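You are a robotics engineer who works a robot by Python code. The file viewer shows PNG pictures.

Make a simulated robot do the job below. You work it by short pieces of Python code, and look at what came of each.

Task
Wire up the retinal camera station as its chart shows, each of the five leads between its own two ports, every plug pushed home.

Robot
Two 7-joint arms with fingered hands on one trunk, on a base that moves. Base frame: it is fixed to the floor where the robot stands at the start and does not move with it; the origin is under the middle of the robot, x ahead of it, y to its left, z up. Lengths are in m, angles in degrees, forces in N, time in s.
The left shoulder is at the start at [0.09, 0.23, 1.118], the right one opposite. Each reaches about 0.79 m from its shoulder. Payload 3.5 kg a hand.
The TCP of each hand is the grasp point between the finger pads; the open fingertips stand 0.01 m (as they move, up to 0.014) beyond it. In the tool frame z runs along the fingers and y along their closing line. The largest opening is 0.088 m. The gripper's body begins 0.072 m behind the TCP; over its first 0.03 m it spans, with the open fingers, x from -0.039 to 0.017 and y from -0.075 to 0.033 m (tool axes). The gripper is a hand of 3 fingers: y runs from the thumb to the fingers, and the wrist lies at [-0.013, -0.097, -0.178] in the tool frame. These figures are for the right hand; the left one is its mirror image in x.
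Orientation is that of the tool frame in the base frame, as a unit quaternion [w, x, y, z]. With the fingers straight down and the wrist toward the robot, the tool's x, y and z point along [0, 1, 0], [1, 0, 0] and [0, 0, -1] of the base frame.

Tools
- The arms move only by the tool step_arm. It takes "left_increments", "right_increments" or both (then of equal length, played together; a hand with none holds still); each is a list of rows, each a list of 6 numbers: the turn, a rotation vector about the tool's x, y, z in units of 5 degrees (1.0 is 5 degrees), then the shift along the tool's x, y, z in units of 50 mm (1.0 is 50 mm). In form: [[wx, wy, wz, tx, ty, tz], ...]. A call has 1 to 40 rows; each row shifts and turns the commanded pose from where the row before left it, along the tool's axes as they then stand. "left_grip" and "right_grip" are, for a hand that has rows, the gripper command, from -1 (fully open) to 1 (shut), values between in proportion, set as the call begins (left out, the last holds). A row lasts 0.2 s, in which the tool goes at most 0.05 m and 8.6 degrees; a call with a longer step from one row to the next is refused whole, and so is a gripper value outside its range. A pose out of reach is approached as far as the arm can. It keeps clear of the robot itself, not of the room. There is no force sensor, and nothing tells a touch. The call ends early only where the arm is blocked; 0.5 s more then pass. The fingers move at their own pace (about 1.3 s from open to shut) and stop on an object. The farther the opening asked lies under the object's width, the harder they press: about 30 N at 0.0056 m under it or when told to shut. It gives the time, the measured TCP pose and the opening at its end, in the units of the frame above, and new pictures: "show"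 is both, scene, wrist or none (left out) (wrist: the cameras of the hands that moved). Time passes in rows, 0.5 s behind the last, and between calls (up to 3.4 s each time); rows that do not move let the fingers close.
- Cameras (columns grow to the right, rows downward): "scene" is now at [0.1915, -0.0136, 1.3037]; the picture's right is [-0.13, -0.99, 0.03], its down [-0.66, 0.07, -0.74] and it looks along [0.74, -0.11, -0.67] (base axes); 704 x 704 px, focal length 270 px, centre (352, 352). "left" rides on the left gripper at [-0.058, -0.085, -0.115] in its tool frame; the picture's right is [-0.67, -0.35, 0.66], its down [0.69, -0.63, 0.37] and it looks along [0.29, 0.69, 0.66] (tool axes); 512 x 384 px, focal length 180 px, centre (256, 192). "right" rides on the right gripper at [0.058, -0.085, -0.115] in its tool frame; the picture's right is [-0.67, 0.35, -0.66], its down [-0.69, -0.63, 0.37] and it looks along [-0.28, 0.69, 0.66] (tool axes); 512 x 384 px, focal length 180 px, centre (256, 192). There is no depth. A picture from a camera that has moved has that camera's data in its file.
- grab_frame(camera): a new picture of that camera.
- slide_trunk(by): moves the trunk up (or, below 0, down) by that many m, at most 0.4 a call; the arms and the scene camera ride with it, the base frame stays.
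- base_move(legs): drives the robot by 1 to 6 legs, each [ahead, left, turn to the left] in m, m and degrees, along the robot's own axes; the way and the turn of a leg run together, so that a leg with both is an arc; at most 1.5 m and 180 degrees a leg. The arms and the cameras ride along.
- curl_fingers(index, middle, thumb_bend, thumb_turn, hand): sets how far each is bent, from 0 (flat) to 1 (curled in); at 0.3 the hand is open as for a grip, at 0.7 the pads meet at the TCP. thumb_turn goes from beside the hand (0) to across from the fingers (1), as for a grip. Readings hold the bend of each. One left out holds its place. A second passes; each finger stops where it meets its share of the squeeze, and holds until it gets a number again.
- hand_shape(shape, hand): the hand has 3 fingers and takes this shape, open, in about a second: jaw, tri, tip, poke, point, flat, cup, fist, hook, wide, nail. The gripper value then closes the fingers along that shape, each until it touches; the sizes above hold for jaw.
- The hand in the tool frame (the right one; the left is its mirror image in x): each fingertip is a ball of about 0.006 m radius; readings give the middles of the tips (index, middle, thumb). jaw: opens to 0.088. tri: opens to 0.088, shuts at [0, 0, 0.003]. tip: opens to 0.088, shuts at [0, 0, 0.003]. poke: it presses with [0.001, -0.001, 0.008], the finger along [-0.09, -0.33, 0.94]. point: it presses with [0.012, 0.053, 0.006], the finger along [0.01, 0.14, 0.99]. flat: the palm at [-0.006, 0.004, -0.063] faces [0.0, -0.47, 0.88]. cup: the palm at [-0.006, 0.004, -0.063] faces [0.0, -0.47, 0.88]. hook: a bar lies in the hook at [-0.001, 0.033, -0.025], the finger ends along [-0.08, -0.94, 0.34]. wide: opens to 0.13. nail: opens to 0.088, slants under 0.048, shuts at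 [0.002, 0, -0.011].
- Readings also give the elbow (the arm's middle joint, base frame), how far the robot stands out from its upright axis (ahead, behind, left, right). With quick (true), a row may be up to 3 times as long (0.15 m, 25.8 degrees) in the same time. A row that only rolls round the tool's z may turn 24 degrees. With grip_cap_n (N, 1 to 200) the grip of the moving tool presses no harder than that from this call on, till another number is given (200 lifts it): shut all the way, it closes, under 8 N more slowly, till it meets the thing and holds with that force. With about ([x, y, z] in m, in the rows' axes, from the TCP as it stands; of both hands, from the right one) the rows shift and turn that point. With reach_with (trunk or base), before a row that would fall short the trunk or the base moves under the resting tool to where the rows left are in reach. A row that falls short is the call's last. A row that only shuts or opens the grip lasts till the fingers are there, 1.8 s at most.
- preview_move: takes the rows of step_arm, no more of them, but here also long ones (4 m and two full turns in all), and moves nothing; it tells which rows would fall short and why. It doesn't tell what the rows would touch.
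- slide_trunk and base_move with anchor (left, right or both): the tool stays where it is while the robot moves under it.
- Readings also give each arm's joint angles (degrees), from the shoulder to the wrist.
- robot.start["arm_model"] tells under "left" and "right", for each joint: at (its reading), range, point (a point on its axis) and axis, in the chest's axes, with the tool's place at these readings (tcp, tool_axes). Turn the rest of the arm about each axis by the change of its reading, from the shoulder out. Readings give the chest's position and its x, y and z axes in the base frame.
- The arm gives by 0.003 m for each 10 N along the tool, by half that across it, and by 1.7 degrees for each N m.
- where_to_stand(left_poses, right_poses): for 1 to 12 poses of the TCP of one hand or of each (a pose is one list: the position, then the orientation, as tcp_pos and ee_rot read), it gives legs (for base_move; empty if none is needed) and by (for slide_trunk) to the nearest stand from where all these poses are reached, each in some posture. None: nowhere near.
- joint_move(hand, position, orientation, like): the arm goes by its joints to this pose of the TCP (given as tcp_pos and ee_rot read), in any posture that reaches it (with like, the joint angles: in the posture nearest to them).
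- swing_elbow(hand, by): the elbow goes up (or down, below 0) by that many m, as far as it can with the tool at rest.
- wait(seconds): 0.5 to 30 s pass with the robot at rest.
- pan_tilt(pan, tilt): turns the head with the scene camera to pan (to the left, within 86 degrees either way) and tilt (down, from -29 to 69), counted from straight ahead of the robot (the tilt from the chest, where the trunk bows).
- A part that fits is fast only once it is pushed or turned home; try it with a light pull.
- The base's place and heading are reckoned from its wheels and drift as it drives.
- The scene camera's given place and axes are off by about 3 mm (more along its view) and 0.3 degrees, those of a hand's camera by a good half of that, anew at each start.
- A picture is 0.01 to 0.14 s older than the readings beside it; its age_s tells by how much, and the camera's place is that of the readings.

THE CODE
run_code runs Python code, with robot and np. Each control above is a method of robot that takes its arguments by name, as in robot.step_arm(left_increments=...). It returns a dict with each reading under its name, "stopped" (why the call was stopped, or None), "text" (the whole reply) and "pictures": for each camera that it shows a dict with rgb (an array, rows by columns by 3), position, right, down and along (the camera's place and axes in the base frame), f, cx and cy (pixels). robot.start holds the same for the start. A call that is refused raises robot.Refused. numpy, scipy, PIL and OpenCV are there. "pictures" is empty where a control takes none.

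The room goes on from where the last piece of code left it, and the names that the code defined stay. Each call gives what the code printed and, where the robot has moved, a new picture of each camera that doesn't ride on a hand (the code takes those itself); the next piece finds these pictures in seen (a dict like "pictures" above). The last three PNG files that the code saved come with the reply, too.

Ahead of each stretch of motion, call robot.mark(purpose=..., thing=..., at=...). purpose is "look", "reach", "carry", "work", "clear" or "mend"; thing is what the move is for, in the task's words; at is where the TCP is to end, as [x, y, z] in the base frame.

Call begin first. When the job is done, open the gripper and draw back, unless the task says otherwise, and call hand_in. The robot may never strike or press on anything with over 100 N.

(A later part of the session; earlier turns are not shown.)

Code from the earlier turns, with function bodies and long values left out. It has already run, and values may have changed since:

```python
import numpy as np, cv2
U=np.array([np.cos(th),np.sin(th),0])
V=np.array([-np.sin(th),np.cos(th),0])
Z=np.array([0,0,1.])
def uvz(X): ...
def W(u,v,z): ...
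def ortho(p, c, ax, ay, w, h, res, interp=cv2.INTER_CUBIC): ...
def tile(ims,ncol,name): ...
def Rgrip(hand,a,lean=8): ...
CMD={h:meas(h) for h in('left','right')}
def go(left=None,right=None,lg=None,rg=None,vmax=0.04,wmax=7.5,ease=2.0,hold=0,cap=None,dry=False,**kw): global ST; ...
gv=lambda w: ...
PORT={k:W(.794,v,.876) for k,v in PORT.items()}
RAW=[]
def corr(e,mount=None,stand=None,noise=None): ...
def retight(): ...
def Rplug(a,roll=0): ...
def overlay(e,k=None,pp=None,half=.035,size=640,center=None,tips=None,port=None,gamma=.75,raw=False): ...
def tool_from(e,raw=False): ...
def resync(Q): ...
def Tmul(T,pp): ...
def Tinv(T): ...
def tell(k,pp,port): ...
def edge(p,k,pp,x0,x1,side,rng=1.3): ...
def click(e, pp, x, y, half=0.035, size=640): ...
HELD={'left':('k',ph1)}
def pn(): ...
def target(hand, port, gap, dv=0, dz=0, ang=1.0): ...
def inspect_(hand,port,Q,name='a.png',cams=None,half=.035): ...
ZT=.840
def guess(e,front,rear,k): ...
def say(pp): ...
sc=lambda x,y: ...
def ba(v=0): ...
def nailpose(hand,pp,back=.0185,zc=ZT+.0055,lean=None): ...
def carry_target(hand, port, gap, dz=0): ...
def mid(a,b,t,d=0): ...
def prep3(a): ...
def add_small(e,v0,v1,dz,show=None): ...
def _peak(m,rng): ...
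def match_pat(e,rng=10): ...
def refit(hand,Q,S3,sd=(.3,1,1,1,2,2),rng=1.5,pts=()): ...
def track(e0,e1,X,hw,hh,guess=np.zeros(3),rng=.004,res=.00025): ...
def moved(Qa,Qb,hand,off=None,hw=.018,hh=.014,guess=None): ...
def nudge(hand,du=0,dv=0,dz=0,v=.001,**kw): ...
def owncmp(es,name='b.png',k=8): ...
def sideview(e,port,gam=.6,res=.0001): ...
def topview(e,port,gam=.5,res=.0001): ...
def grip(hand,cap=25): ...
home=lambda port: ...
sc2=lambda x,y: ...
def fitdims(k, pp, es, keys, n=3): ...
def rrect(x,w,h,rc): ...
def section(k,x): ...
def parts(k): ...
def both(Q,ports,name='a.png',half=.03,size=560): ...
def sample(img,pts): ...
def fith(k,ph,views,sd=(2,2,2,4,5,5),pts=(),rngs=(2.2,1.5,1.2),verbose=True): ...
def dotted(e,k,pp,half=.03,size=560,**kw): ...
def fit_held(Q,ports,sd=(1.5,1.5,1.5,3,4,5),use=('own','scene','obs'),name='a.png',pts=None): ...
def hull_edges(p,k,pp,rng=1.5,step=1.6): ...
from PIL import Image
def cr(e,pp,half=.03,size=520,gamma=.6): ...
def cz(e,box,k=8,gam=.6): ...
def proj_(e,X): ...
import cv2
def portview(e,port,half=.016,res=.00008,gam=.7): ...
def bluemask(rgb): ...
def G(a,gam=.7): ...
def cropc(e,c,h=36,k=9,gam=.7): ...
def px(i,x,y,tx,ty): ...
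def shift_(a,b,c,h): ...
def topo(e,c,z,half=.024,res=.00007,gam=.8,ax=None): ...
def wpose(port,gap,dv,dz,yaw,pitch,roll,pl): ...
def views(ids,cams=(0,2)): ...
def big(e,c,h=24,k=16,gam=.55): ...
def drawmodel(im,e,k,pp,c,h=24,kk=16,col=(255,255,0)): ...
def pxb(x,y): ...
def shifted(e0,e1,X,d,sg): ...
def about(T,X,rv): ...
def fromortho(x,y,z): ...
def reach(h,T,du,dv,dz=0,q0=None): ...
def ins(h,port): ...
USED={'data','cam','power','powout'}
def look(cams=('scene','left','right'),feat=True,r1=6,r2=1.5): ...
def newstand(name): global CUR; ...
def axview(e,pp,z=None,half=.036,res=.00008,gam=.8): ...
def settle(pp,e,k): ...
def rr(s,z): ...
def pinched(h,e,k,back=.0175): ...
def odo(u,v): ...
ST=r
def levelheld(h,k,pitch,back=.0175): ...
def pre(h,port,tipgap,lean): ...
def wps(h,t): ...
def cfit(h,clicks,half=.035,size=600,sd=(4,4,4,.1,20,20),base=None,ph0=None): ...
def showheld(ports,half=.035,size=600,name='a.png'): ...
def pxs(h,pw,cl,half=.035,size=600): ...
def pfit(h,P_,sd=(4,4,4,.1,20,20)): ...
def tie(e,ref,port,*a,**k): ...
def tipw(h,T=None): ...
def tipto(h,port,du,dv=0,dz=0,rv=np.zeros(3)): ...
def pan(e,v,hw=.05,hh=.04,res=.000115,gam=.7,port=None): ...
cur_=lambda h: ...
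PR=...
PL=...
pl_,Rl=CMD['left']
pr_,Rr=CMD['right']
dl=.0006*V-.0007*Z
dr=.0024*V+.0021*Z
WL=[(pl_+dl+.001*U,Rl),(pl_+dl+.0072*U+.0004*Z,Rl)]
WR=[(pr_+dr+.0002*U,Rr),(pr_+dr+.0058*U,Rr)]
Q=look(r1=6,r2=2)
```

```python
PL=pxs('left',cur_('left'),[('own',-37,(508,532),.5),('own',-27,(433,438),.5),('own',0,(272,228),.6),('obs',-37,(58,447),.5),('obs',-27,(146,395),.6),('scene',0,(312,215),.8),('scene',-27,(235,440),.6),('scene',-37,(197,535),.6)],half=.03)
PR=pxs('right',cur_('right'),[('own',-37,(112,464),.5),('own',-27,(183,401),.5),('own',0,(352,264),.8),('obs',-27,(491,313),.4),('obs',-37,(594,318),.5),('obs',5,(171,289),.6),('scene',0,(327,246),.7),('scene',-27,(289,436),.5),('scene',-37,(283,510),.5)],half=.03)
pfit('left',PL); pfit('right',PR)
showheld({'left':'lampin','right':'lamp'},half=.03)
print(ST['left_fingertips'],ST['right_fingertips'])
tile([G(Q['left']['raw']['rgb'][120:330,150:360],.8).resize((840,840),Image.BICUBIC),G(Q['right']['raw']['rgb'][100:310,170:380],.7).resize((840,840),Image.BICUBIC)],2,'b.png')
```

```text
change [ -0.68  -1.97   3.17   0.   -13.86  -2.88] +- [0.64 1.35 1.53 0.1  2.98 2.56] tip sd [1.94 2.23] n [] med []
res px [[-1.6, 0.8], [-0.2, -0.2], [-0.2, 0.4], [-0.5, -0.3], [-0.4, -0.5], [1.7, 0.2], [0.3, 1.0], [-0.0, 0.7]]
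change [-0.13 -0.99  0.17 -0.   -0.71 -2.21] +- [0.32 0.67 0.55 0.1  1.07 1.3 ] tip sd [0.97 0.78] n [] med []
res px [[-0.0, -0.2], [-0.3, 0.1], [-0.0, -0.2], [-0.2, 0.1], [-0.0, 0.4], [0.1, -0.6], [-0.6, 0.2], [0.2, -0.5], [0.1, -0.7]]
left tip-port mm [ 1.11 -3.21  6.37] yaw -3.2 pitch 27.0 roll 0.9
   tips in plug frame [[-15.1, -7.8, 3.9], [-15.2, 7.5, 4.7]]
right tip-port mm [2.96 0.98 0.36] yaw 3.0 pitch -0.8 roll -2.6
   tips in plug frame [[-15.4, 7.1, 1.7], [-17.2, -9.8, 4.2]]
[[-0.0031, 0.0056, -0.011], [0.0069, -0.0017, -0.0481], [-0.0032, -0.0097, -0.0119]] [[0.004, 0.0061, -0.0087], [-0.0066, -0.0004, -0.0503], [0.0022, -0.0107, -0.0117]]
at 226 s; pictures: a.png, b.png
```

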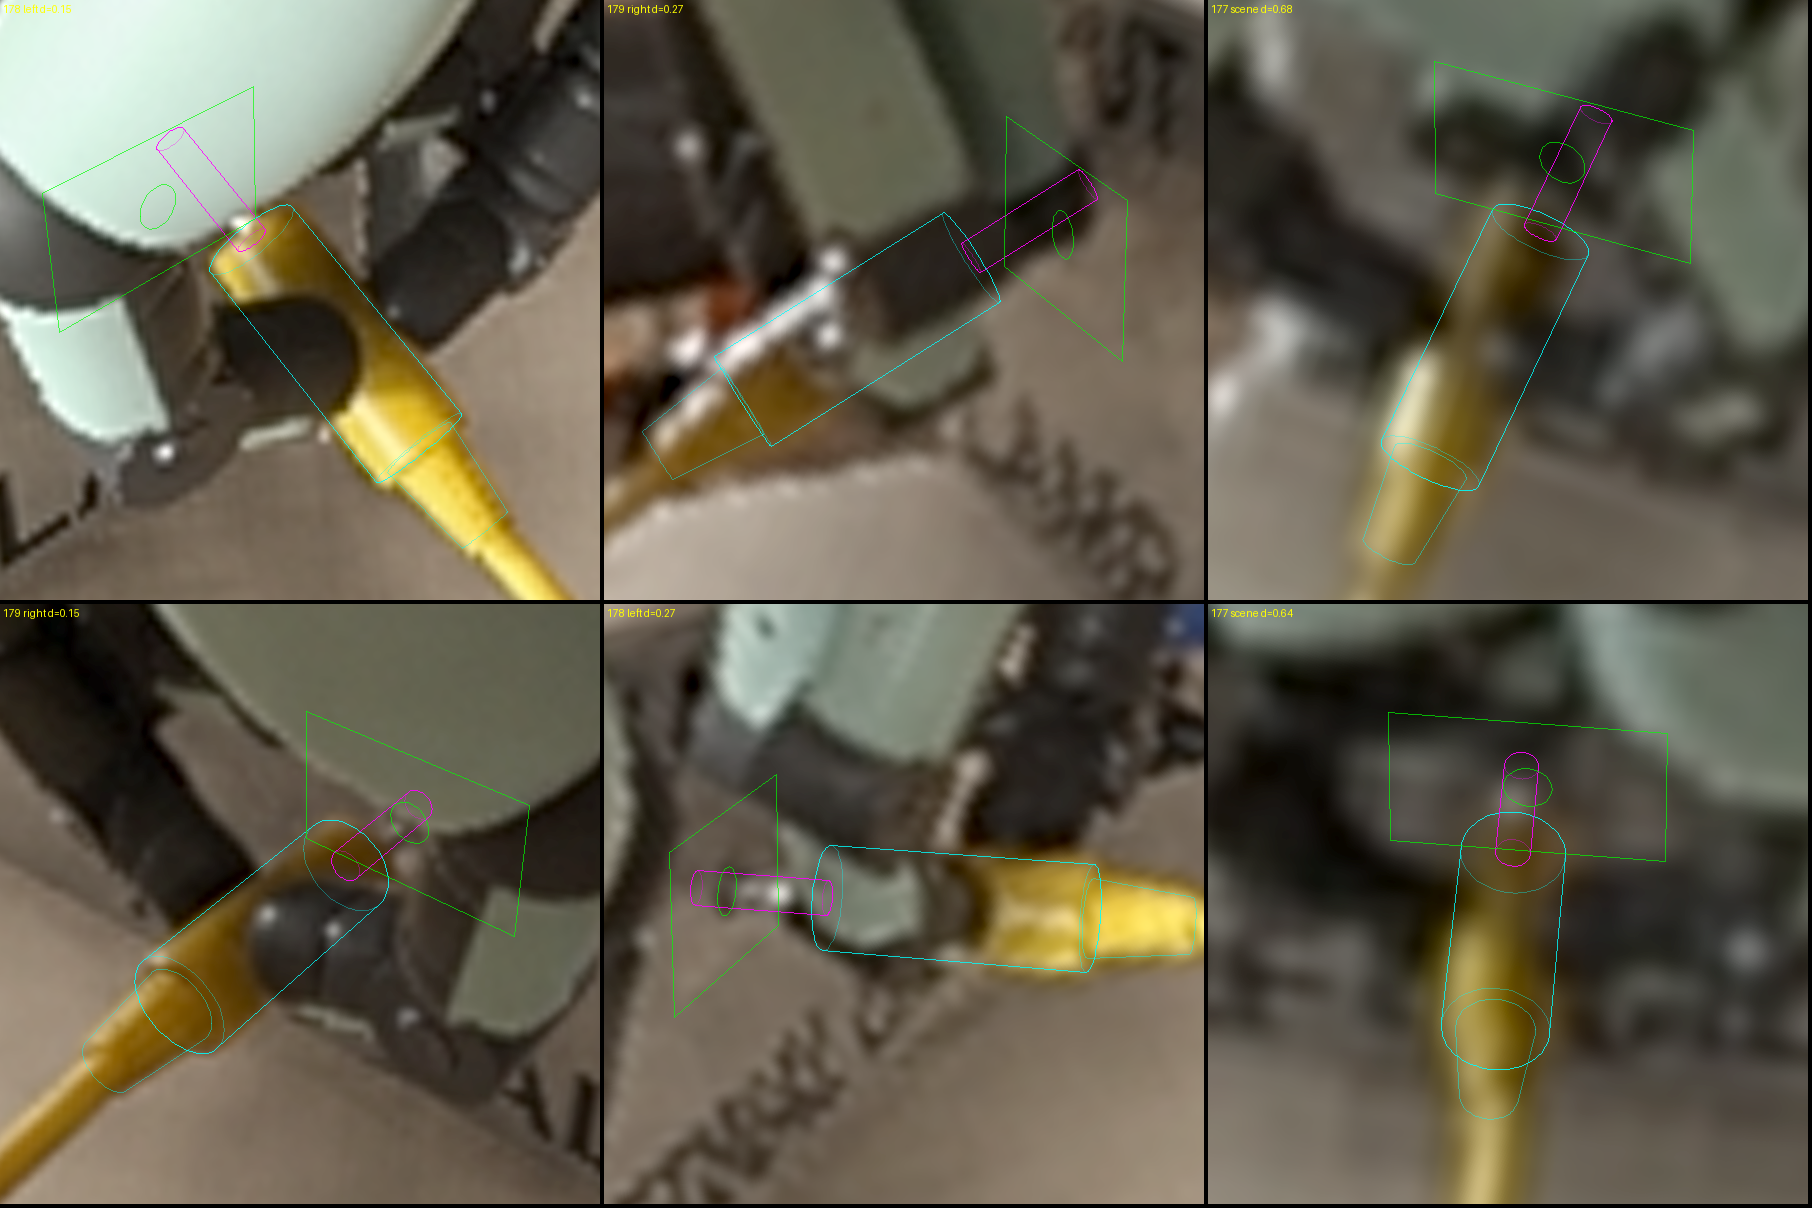

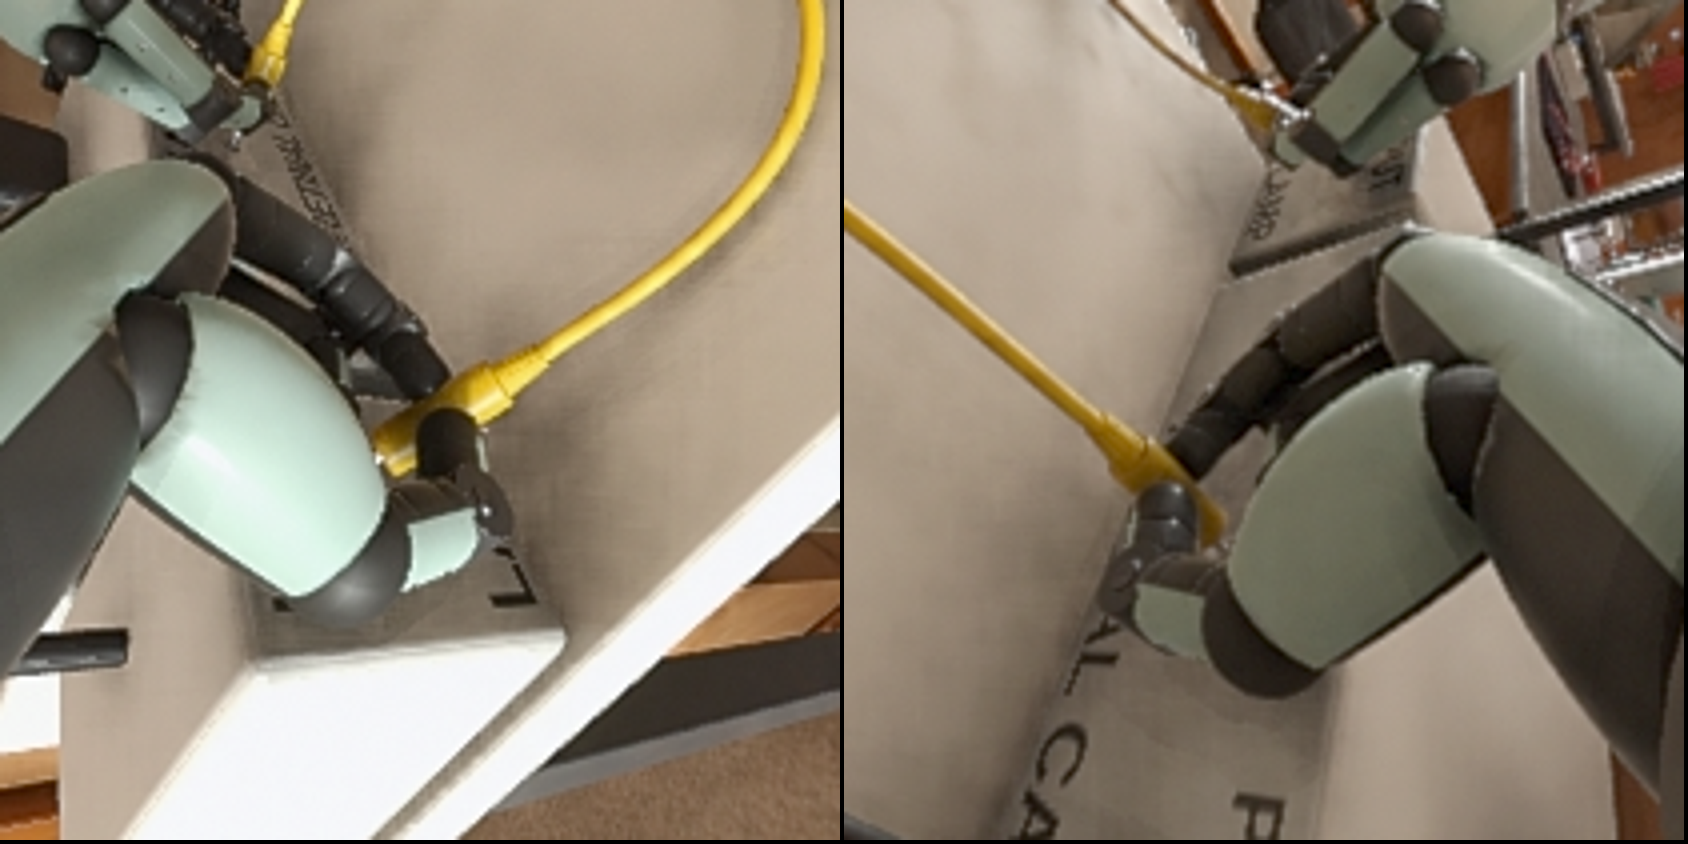

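```python
resync(Q)
def pinchw(h,T=None):
    T=T or CMD[h]; return T[0]+T[1]@np.array([.002 if h=='right' else -.002,-.002,-.0085])
t=about(CMD['right'],pinchw('right'),Z*4); t=about(t,pinchw('right',t),-V*3); t=(t[0]+.0065*U-.0003*Z,t[1])
print('lean',np.degrees(np.arcsin(t[1][:,2]@U)),np.degrees(np.arcsin(CMD['right'][1][:,2]@U)))
robot.mark(purpose="work",thing="yellow plug into CAMERA LAMP",at=[float(x) for x in t[0]])
go(right=[t],vmax=.0014,wmax=1.2)
Q=look(r1=6,r2=2); 
tie(Q['left'],RAW[169],'lampin',.109,.853,.006,.009); retight(); ba(3)
b=tool_from(Q['right']); print('cmd-now',np.round((uvz(CMD['right'][0])-uvz(b[0]))*1000,2))
def gapview(port,k,gap,h,half=.03,size=600):
    o='left' if h=='right' else 'right'; pw=home(port); pw=(pw[0]-gap*U,pw[1])
    return [overlay(Q[c_],k,pw,half=half,size=size,port=port) for c_ in (h,o,'scene')]
tile(gapview('lamp','y',.0046,'right'),3,'a.png'); print(ST['right_fingertips'])
```

```text
left cmd moved by [-0.5 -0.1 -0.2] [-0.06  0.04 -0.12]
right cmd moved by [-1.1  2.6  0.5] [0.03 0.1  0.13]
lean 14.97947478604895 11.897628280168048
left uvz [0.7681 0.0786 0.8689] err [-0.2  0.1  0.3] rot [ 0.1 -0.3  0.2] w 0.0026 q [ 82  46 -60  50 137 -82 -60]
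right uvz [ 0.7728 -0.0758  0.8751] err [-1.3 -0.2 -1.5] rot [-0.2  0.1 -0.2] w 0.001 q [ 91  19 -59  42 112 -67 -40]
t 227.9 stopped None
180 scene 48 0 ['trig(-0.0,-0.2)', 'video(0.1,0.2)', 'screen(-0.1,-0.0)']
181 left 1 1 []
182 right 0 12 []
tie 181 0.96 [-0.08 -0.52]
180 s79 scene 51 rms 0.04 [ 0.1 -0.   0.   0.1  0.  -0.1]
181 s79 left 3 rms 0.01 [-0.1 -0.1 -0.3  0.5  0.4  0.4]
182 s79 right 12 rms 0.03 [-1.1  1.4 -0.2  0.9  0.4  0.7]
cmd-now [1.46 0.12 0.93]
[[0.0032, 0.0066, -0.0085], [-0.0066, -0.0004, -0.0503], [0.0045, -0.0109, -0.0121]]
at 228 s; pictures: scene, a.png
```

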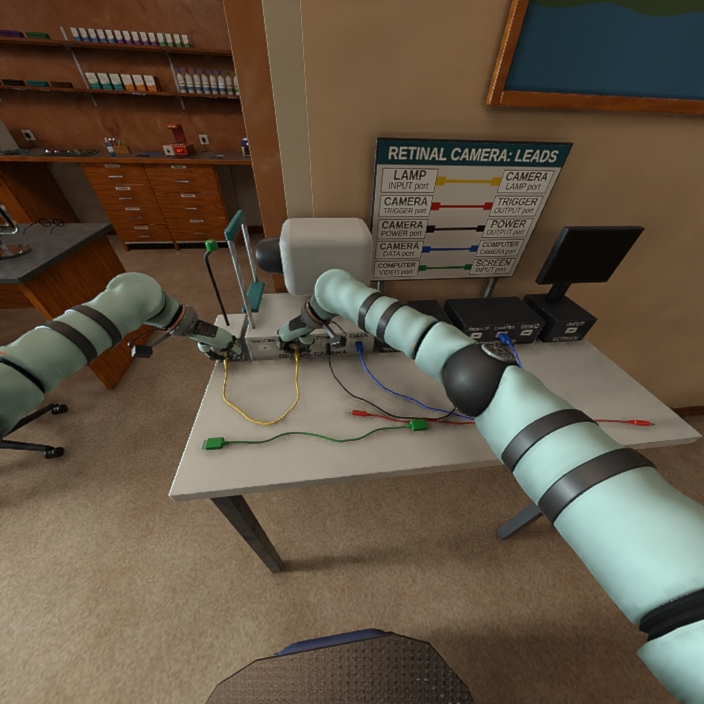

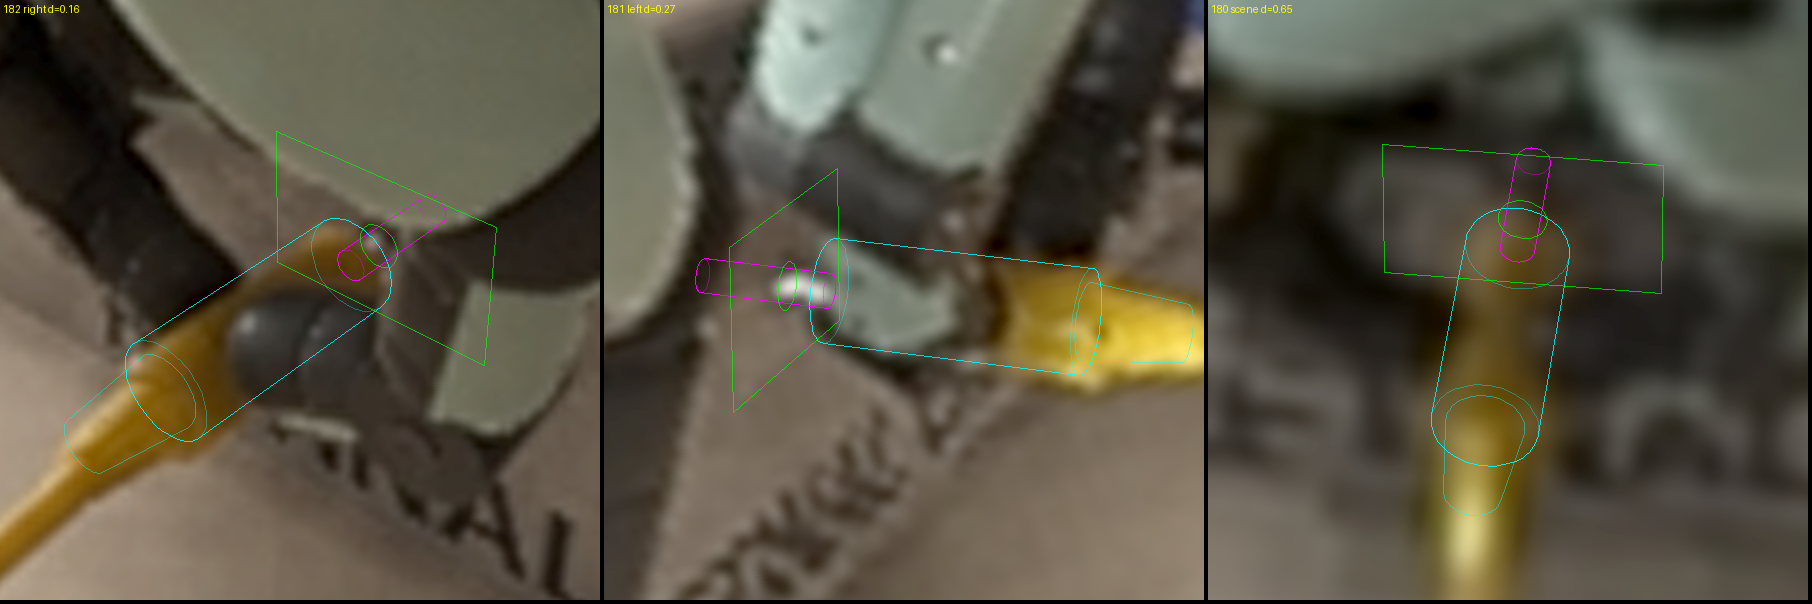

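```python
p,Rr=CMD['right']
Wp=[(p+.0012*Z+.0012*U,Rr),(p+.0013*Z+.0075*U-.0004*V,Rr)]
robot.mark(purpose="work",thing="yellow plug into CAMERA LAMP",at=[float(x) for x in Wp[-1][0]])
go(right=Wp,vmax=.0014,ease=0)
Q=look(r1=6,r2=2); 
tie(Q['left'],RAW[169],'lampin',.109,.853,.006,.009); retight(); ba(3)
b=tool_from(Q['right']); print('cmd-now',np.round((uvz(CMD['right'][0])-uvz(b[0]))*1000,2))
tile(gapview('lamp','y',0,'right'),3,'a.png'); print(ST['right_fingertips'])
```

```text
left uvz [0.7678 0.0798 0.8696] err [-0.4  1.3  1. ] rot [-0.  -0.3  0.2] w 0.0026 q [ 82  46 -60  49 137 -82 -60]
right uvz [ 0.78   -0.0753  0.8777] err [-1.6  0.7 -0.2] rot [-0.1 -0.1 -0.1] w 0.0015 q [ 92  16 -57  36 114 -68 -44]
t 229.4 stopped None
183 scene 48 0 ['trig(0.3,-0.1)', 'printer(-0.1,0.3)', 'video(0.2,0.3)', 'screen(0.0,0.0)']
184 left 0 1 []
185 right 0 12 []
tie 184 0.95 [0.52 1.27]
183 s80 scene 52 rms 0.04 [ 0.1 -0.  -0.1  0.1  0.1 -0.1]
184 s80 left 2 rms 0.03 [ 0.4  0.2  0.7 -0.1 -0.4  0.2]
185 s80 right 12 rms 0.06 [-0.5 -0.1  0.8  0.1 -0.  -0.1]
cmd-now [ 1.72 -1.3   0.46]
[[0.0032, 0.0066, -0.0085], [-0.0066, -0.0004, -0.0503], [0.0056, -0.0109, -0.0109]]
at 229 s; pictures: scene, a.png
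```

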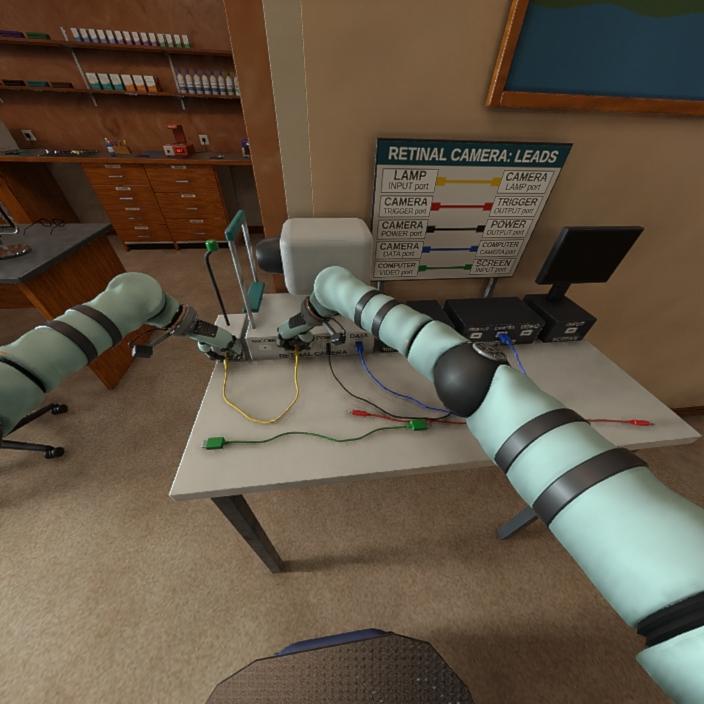

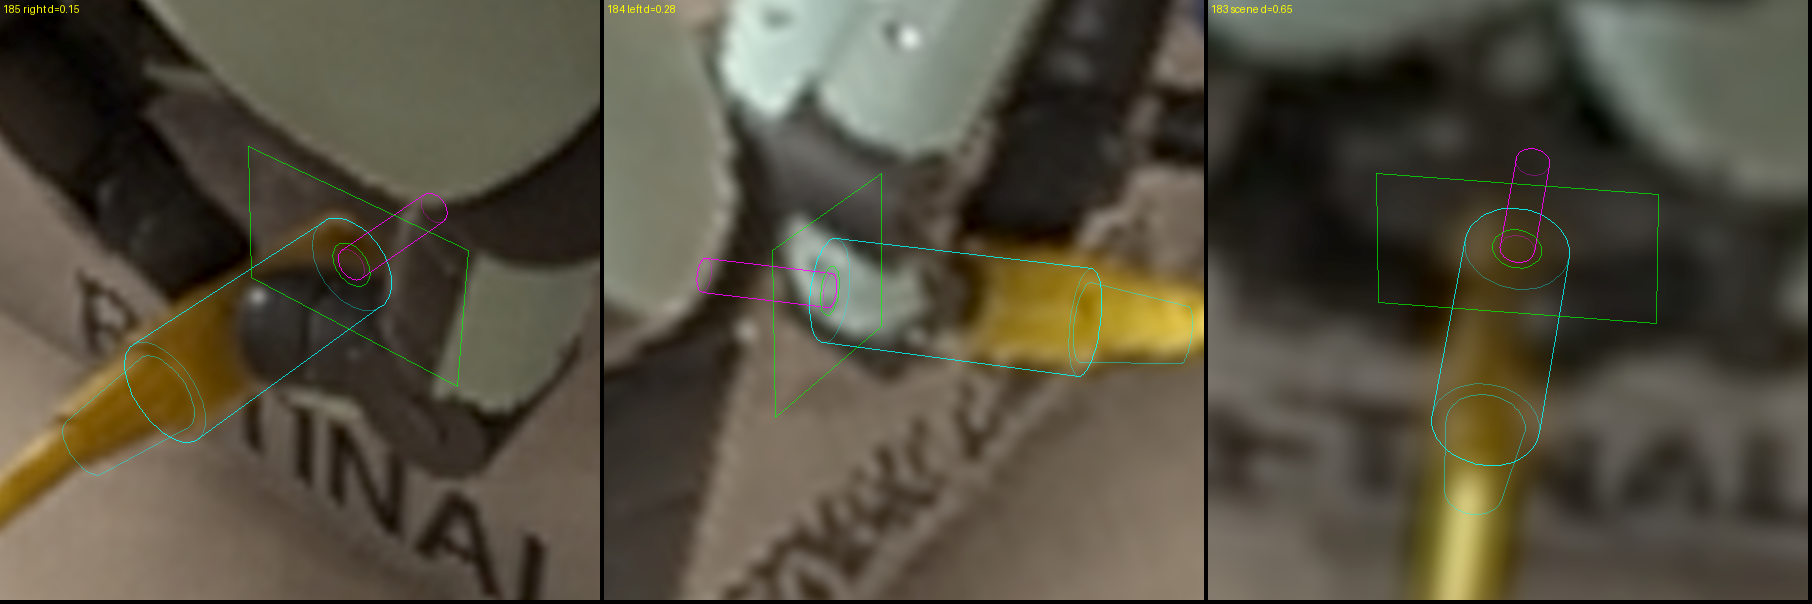

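```python
p,Rr=CMD['right']
Wp=[(p-.0009*Z+.0016*U-.0005*V,Rr)]
robot.mark(purpose="work",thing="yellow plug into CAMERA LAMP",at=[float(x) for x in Wp[-1][0]])
go(right=Wp,vmax=.001,ease=0)
Qc=Q
Q=look(r1=6,r2=2); 
tie(Q['left'],RAW[169],'lampin',.109,.853,.006,.009); retight(); ba(3)
b=tool_from(Q['right']); print('cmd-now',np.round((uvz(CMD['right'][0])-uvz(b[0]))*1000,2))
tile(gapview('lamp','y',0,'right'),3,'a.png'); print(ST['right_fingertips'])
pw=home('lamp')
tile([axview(q_[c_],pw,half=.034) for c_ in ('left','right') for q_ in (Qc,Q)],2,'b.png')
```

```text
left uvz [0.7677 0.0799 0.87  ] err [-0.6  1.3  1.4] rot [-0.  -0.3  0.2] w 0.0026 q [ 82  46 -60  49 137 -82 -60]
right uvz [ 0.7792 -0.0755  0.8778] err [-4.1  1.   0.8] rot [-0.3 -0.3  0. ] w 0.0014 q [ 92  16 -57  35 114 -68 -45]
t 230.0 stopped None
186 scene 48 0 ['trig(0.1,-0.1)', 'printer(-0.3,0.1)', 'video(-0.1,0.2)', 'screen(-0.2,-0.0)']
187 left 0 1 []
188 right 0 15 []
tie 187 0.95 [0.52 1.12]
186 s81 scene 52 rms 0.04 [-0.   0.1 -0.   0.1 -0.1 -0. ]
187 s81 left 2 rms 0.03 [ 0.4  0.2  0.6 -0.2 -0.3  0.2]
188 s81 right 15 rms 0.04 [-0.5 -0.1  0.9 -0.3  0.   0.2]
cmd-now [ 2.75 -1.73 -0.4 ]
[[0.0032, 0.0065, -0.009], [-0.0066, -0.0004, -0.0503], [0.0042, -0.01, -0.0103]]
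at 230 s; pictures: scene, a.png, b.png
```

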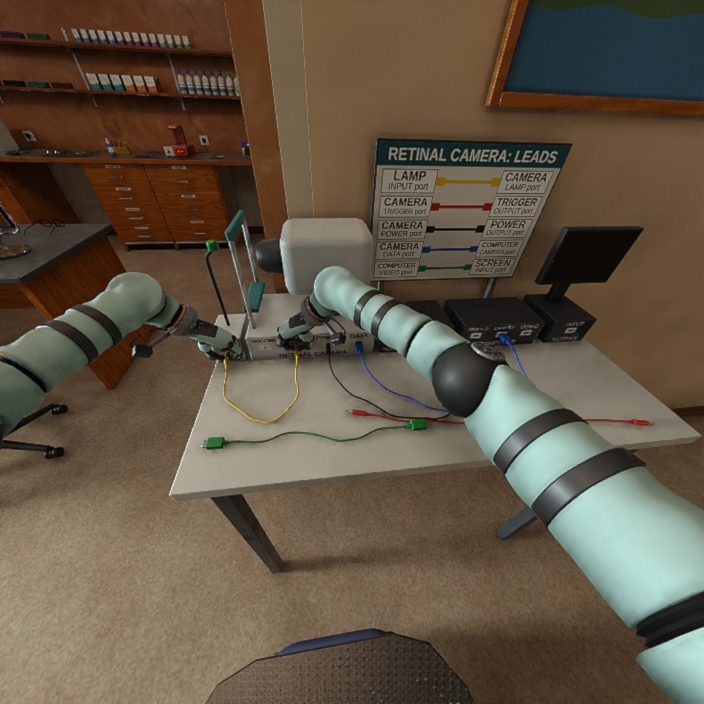

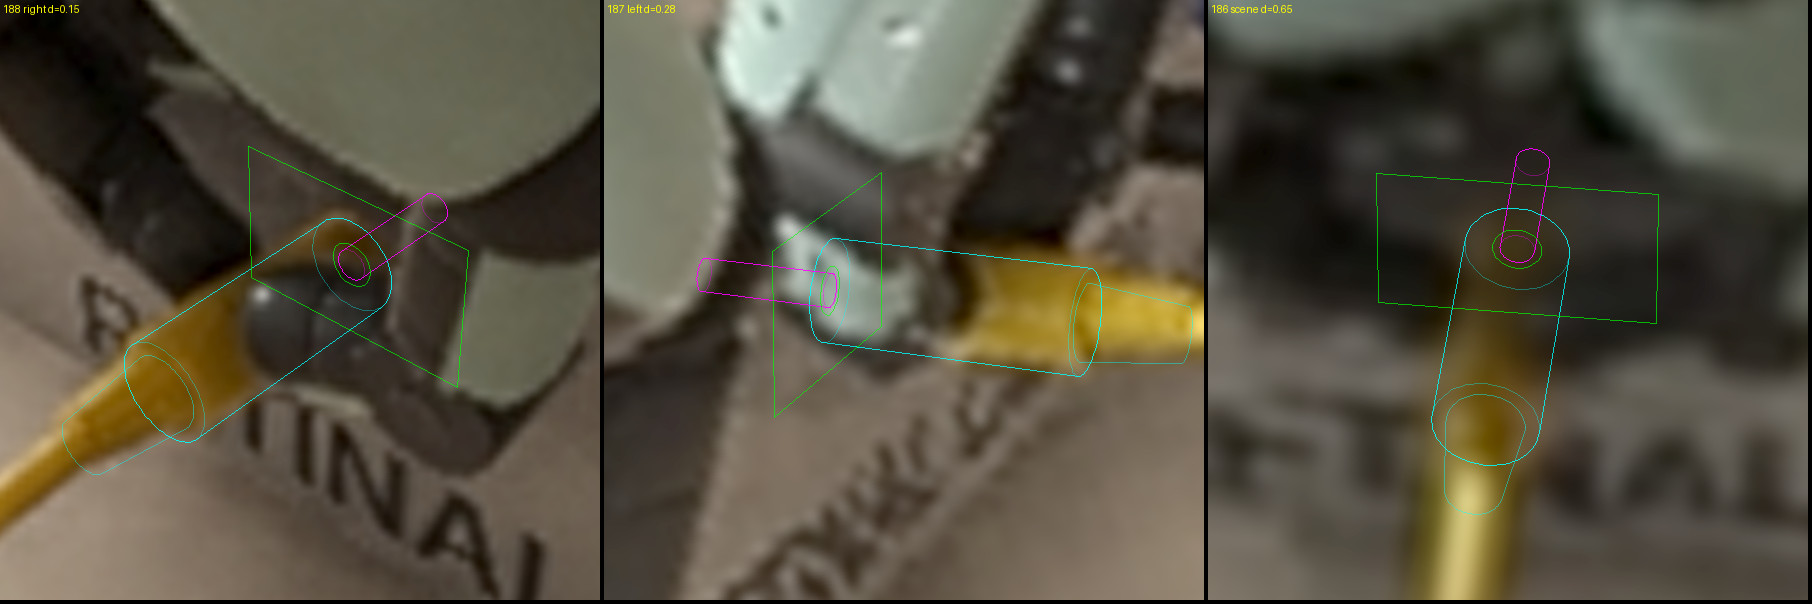

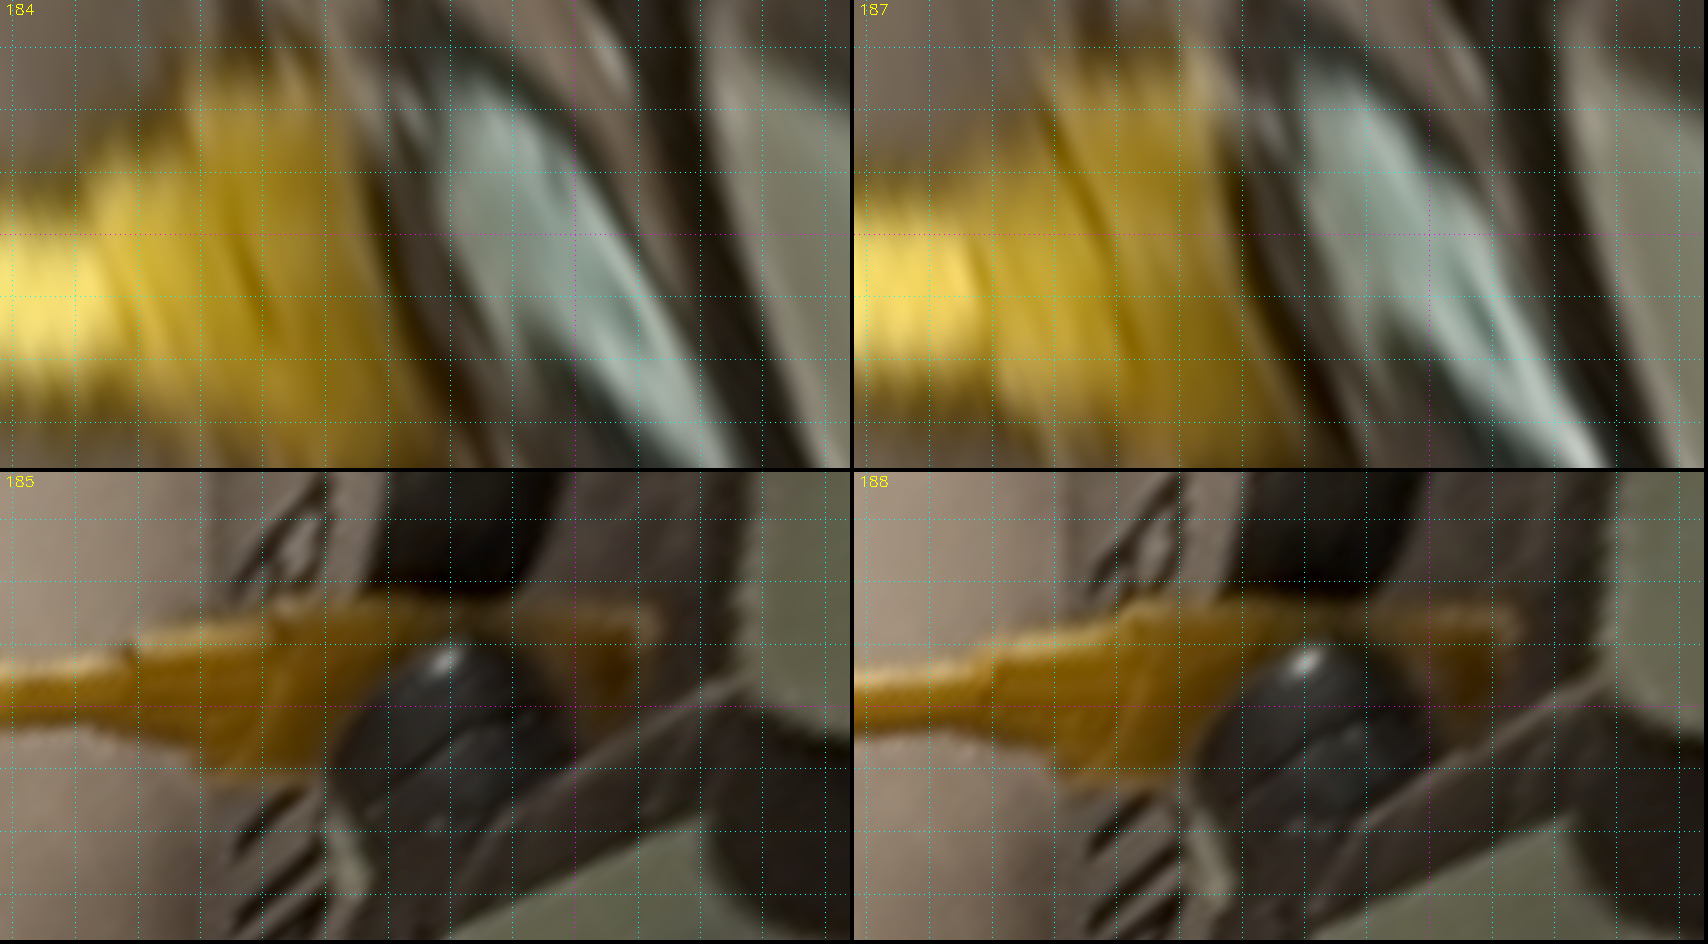

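```python
p,Rr=CMD['right']
robot.mark(purpose="work",thing="light pull on the yellow plug in CAMERA LAMP",at=[float(x) for x in p-.0075*U])
go(right=[(p-.0035*U+.001*V,Rr)],vmax=.002,ease=0)
nudge('right',-.004,v=.0012,rg=1.0,cap=3)
Qc=Q
Q=look(r1=6,r2=2); 
tie(Q['left'],RAW[169],'lampin',.109,.853,.006,.009); retight(); ba(3)
b=tool_from(Q['right']); print('cmd-now',np.round((uvz(CMD['right'][0])-uvz(b[0]))*1000,2))
tile(gapview('lamp','y',0,'right'),3,'a.png'); print(ST['right_fingertips'])
tile([axview(q_['right'],pw,half=.034) for q_ in (Qc,Q)],2,'b.png')
```

```text
left uvz [0.7684 0.0787 0.8685] err [ 0.2  0.1 -0.1] rot [ 0.1 -0.1  0.2] w 0.0026 q [ 82  46 -60  50 137 -82 -60]
right uvz [ 0.7789 -0.0759  0.8779] err [-0.8 -0.3  0.9] rot [-0.1 -0.4 -0.1] w 0.0007 q [ 92  17 -58  37 113 -68 -43]
t 230.7 stopped None
left uvz [0.7685 0.0786 0.8684] err [ 0.3  0.1 -0.2] rot [-0.  -0.3  0.2] w 0.0026 q [ 82  46 -60  50 137 -82 -60]
right uvz [ 0.7769 -0.0767  0.8787] err [ 1.1 -1.2  1.7] rot [-0.2 -0.  -0.6] w 0.0026 q [ 91  18 -58  40 112 -67 -41]
t 231.9 stopped None
189 scene 48 0 ['trig(-0.0,-0.3)', 'video(-0.1,-0.0)', 'screen(-0.4,-0.2)']
190 left 0 1 []
191 right 0 14 []
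tie 190 0.95 [0.98 0.22]
189 s83 scene 51 rms 0.04 [ 0.1  0.1 -0.  -0.  -0.1  0. ]
190 s83 left 2 rms 0.01 [ 0.3  0.5 -0.2  0.2 -0.1  0.3]
191 s83 right 14 rms 0.04 [-0.5 -0.1 -0.1 -0.3  0.2  0. ]
cmd-now [-1.62  0.9  -0.73]
[[0.0018, 0.0078, -0.009], [-0.0072, -0.0012, -0.0471], [0.0022, -0.0105, -0.0122]]
at 232 s; pictures: scene, a.png, b.png
```

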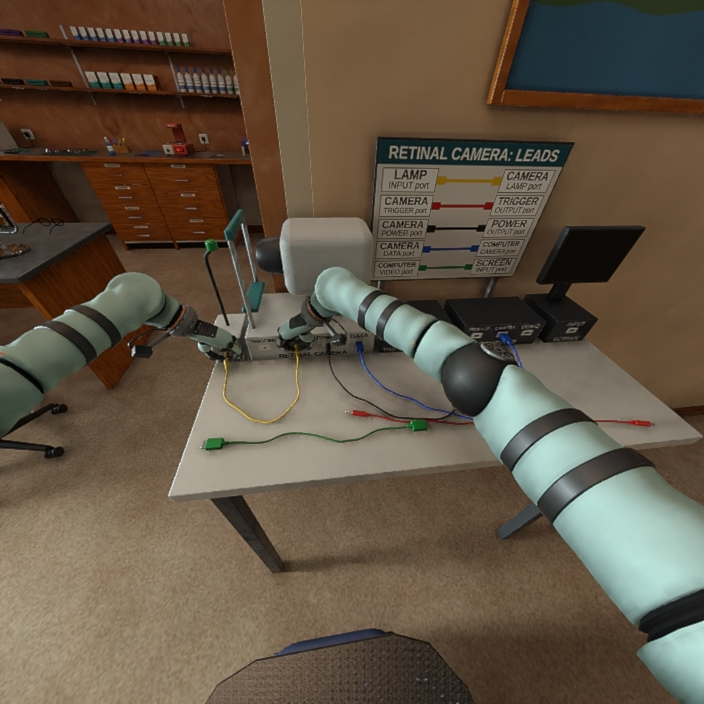

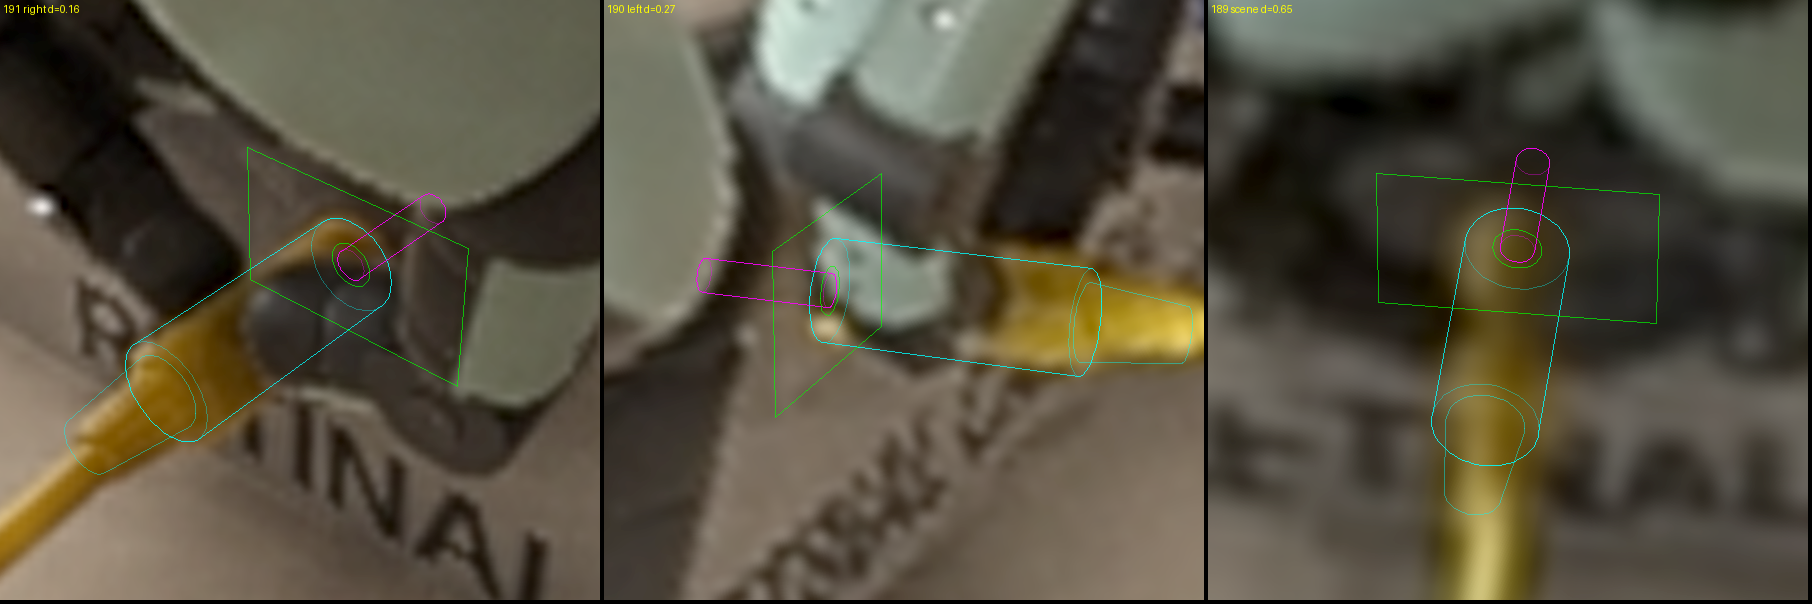

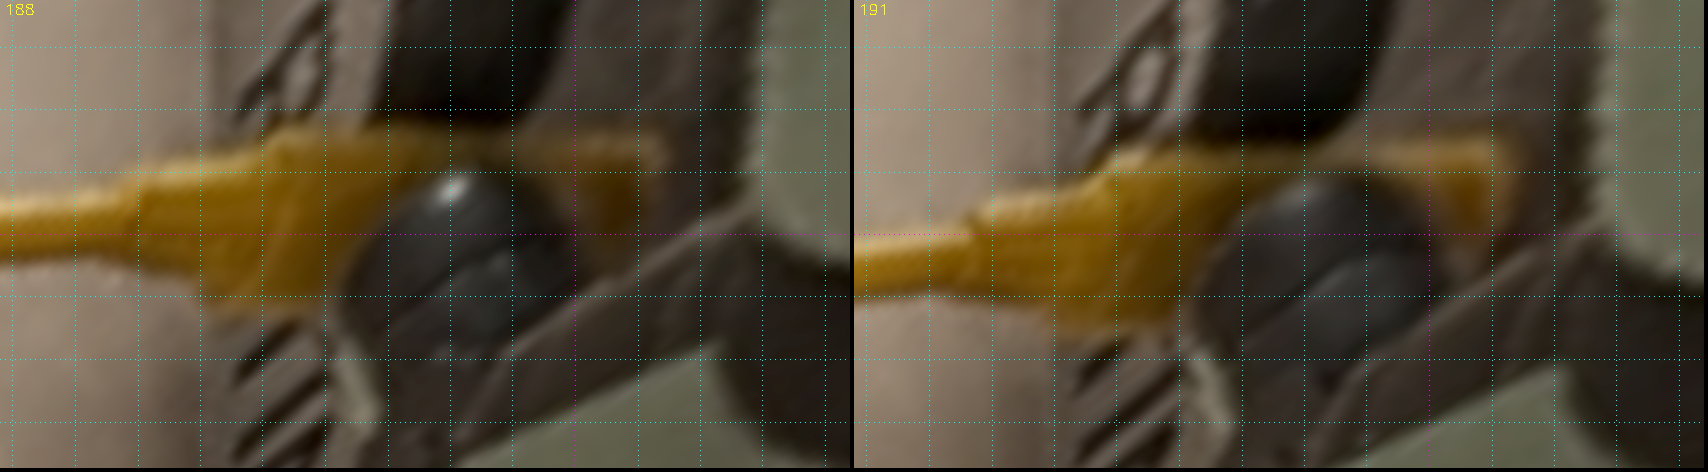

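```python
resync(Q); USED.add('lamp'); HELD.pop('right',None)
robot.mark(purpose="clear",thing="yellow plug in CAMERA LAMP",at=[float(x) for x in CMD['right'][0]])
go(right=[CMD['right']],rg=gv(.024),cap=20,hold=1,ease=0)
R21=Rgrip('left',U,21); c_=W(.752,.0815,.8462); tD=(c_-R21@np.array([-.002,0,-.0113]),R21)
p,Rl=CMD['left']; w1=(p-.008*U-.002*Z,mid(CMD['left'],tD,.3)[1]); w2=(tD[0]+.010*Z,R21)
robot.mark(purpose="mend",thing="yellow plug that tipped up in the left hand",at=[float(x) for x in tD[0]])
go(left=[w1,w2,tD],vmax=.006,wmax=2.5,ease=3)
Q=look(r1=6,r2=2); ba(3)
T=tool_from(Q['left']); print('cmd-now',np.round((uvz(CMD['left'][0])-uvz(T[0]))*1000,2), ST['left_fingertips'])
pw=(c_+.016*U-.001*Z,Rplug(U)); HELD['left']=('y',Tmul(Tinv(T),pw))
showheld({'left':'lampin'},half=.03)
```

```text
left cmd moved by [ 0.2 -0.1  0.1] [ 0.05 -0.14 -0.02]
right cmd moved by [ 1.6 -0.9  0.7] [-0.17  0.13 -0.35]
left uvz [0.7683 0.0784 0.8687] err [-0.1  0.  -0. ] rot [ 0.  -0.1  0.3] w 0.0026 q [ 82  46 -60  50 137 -82 -60]
right uvz [ 0.7756 -0.0779  0.8767] err [-1.7 -1.5 -1. ] rot [ 0.  -0.2 -0.2] w 0.0239 q [ 91  18 -58  41 112 -67 -41]
t 233.4 stopped None
left uvz [0.757  0.0804 0.8447] err [-1.  -1.1  8.3] rot [-0.4  0.1  0. ] w 0.0021 q [ 75  53 -60  66 128 -63 -64]
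right uvz [ 0.7746 -0.0785  0.8775] err [-2.7 -2.  -0.2] rot [ 0.  -0.2 -0.2] w 0.0239 q [ 91  18 -58  40 112 -68 -41]
t 235.9 stopped None
192 scene 48 0 ['trig(-0.1,-0.2)', 'video(0.0,-0.1)', 'screen(-0.1,-0.2)']
193 left 0 4 []
194 right 0 10 []
192 s85 scene 51 rms 0.03 [ 0.1  0.   0.  -0.  -0.  -0.1]
193 s85 left 4 rms 0.01 [ 0.1 -0.3  0.2 -0.1 -0.2 -0.2]
194 s85 right 10 rms 0.07 [-0.2  0.3 -0.6  0.4  0.1 -0.3]
cmd-now [ 0.6   1.88 -7.09] [[-0.003, 0.0049, -0.012], [0.0071, -0.0026, -0.0443], [0.0002, -0.0047, -0.0153]]
left tip-port mm [ -7.74  -1.07 -37.04] yaw 0.0 pitch 0.0 roll -0.0
   tips in plug frame [[-17.8, -6.7, 8.4], [-15.9, 2.9, 12.6]]
at 236 s; pictures: scene, a.png
```

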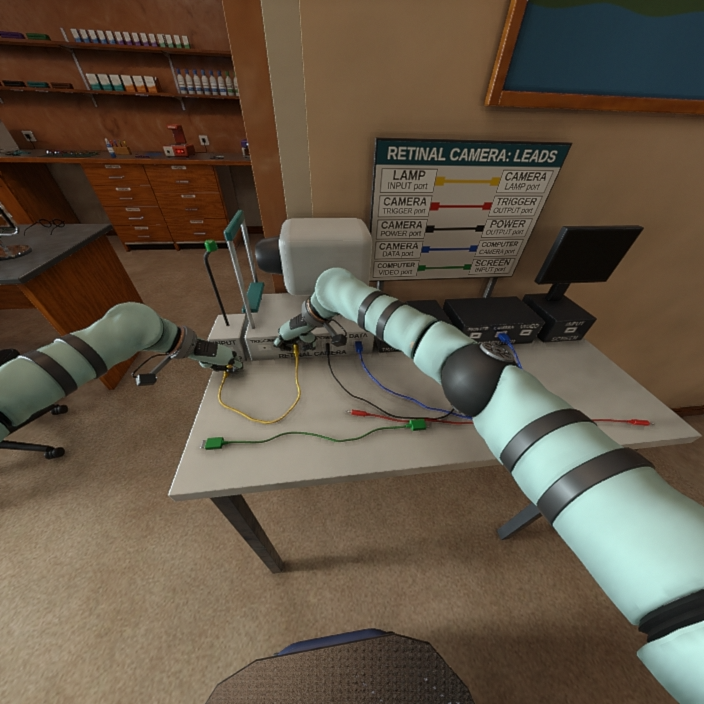

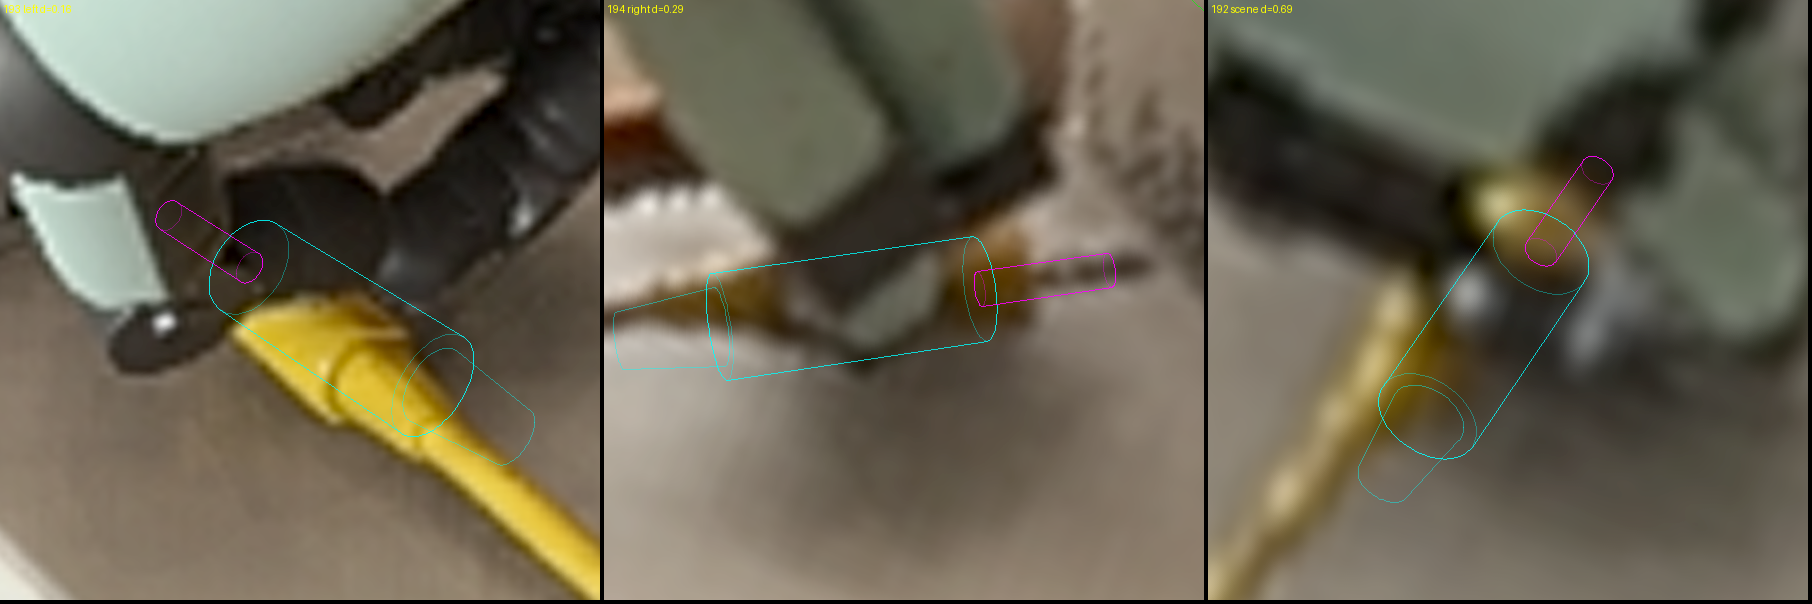

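```python
HELD.pop('left',None)
R18=Rgrip('left',U,18); c_=W(.7545,.0845,.8462+.019); t=(c_-R18@np.array([-.002,0,-.0113]),R18)
robot.mark(purpose="mend",thing="yellow plug that slipped from the left hand",at=[float(x) for x in t[0]])
go(left=[t],lg=gv(.022),cap=20,vmax=.007,wmax=2,ease=0,hold=1)
Q=look(r1=6,r2=2); ba(3); resync(Q)
pw=(W(.772,.085,ZT+.0053),Rplug(U))
tile([overlay(Q[c_],'y',pw,half=.03,size=600,port='lampin') for c_ in ('left','right','scene')],3,'a.png')
```

```text
left uvz [0.7609 0.0853 0.8552] err [1.  0.8 0.1] rot [-0.2  0.1 -0.1] w 0.0229 q [ 78  52 -60  63 131 -69 -62]
right uvz [ 0.7769 -0.0777  0.8786] err [-0.5 -1.2  0.9] rot [ 0.  -0.2 -0.2] w 0.0239 q [ 91  19 -58  41 112 -67 -41]
t 237.1 stopped None
195 scene 48 0 ['trig(0.1,-0.2)', 'video(0.1,-0.1)', 'screen(-0.0,-0.1)']
196 left 0 1 []
197 right 0 14 []
195 s86 scene 51 rms 0.04 [ 0.1 -0.   0.   0.  -0.  -0.1]
196 s86 left 1 rms 0.01 [-0.1 -0.4  0.1 -0.1 -0.  -0.3]
197 s86 right 14 rms 0.06 [-0.8  0.2  0.7  0.2  0.3  0.6]
left cmd moved by [ 1.2 -0.3 -0.6] [ 0.04  0.21 -0.12]
right cmd moved by [-0.4 -1.  -0.2] [-0.1  -0.09 -0.05]
at 237 s; pictures: scene, a.png
```

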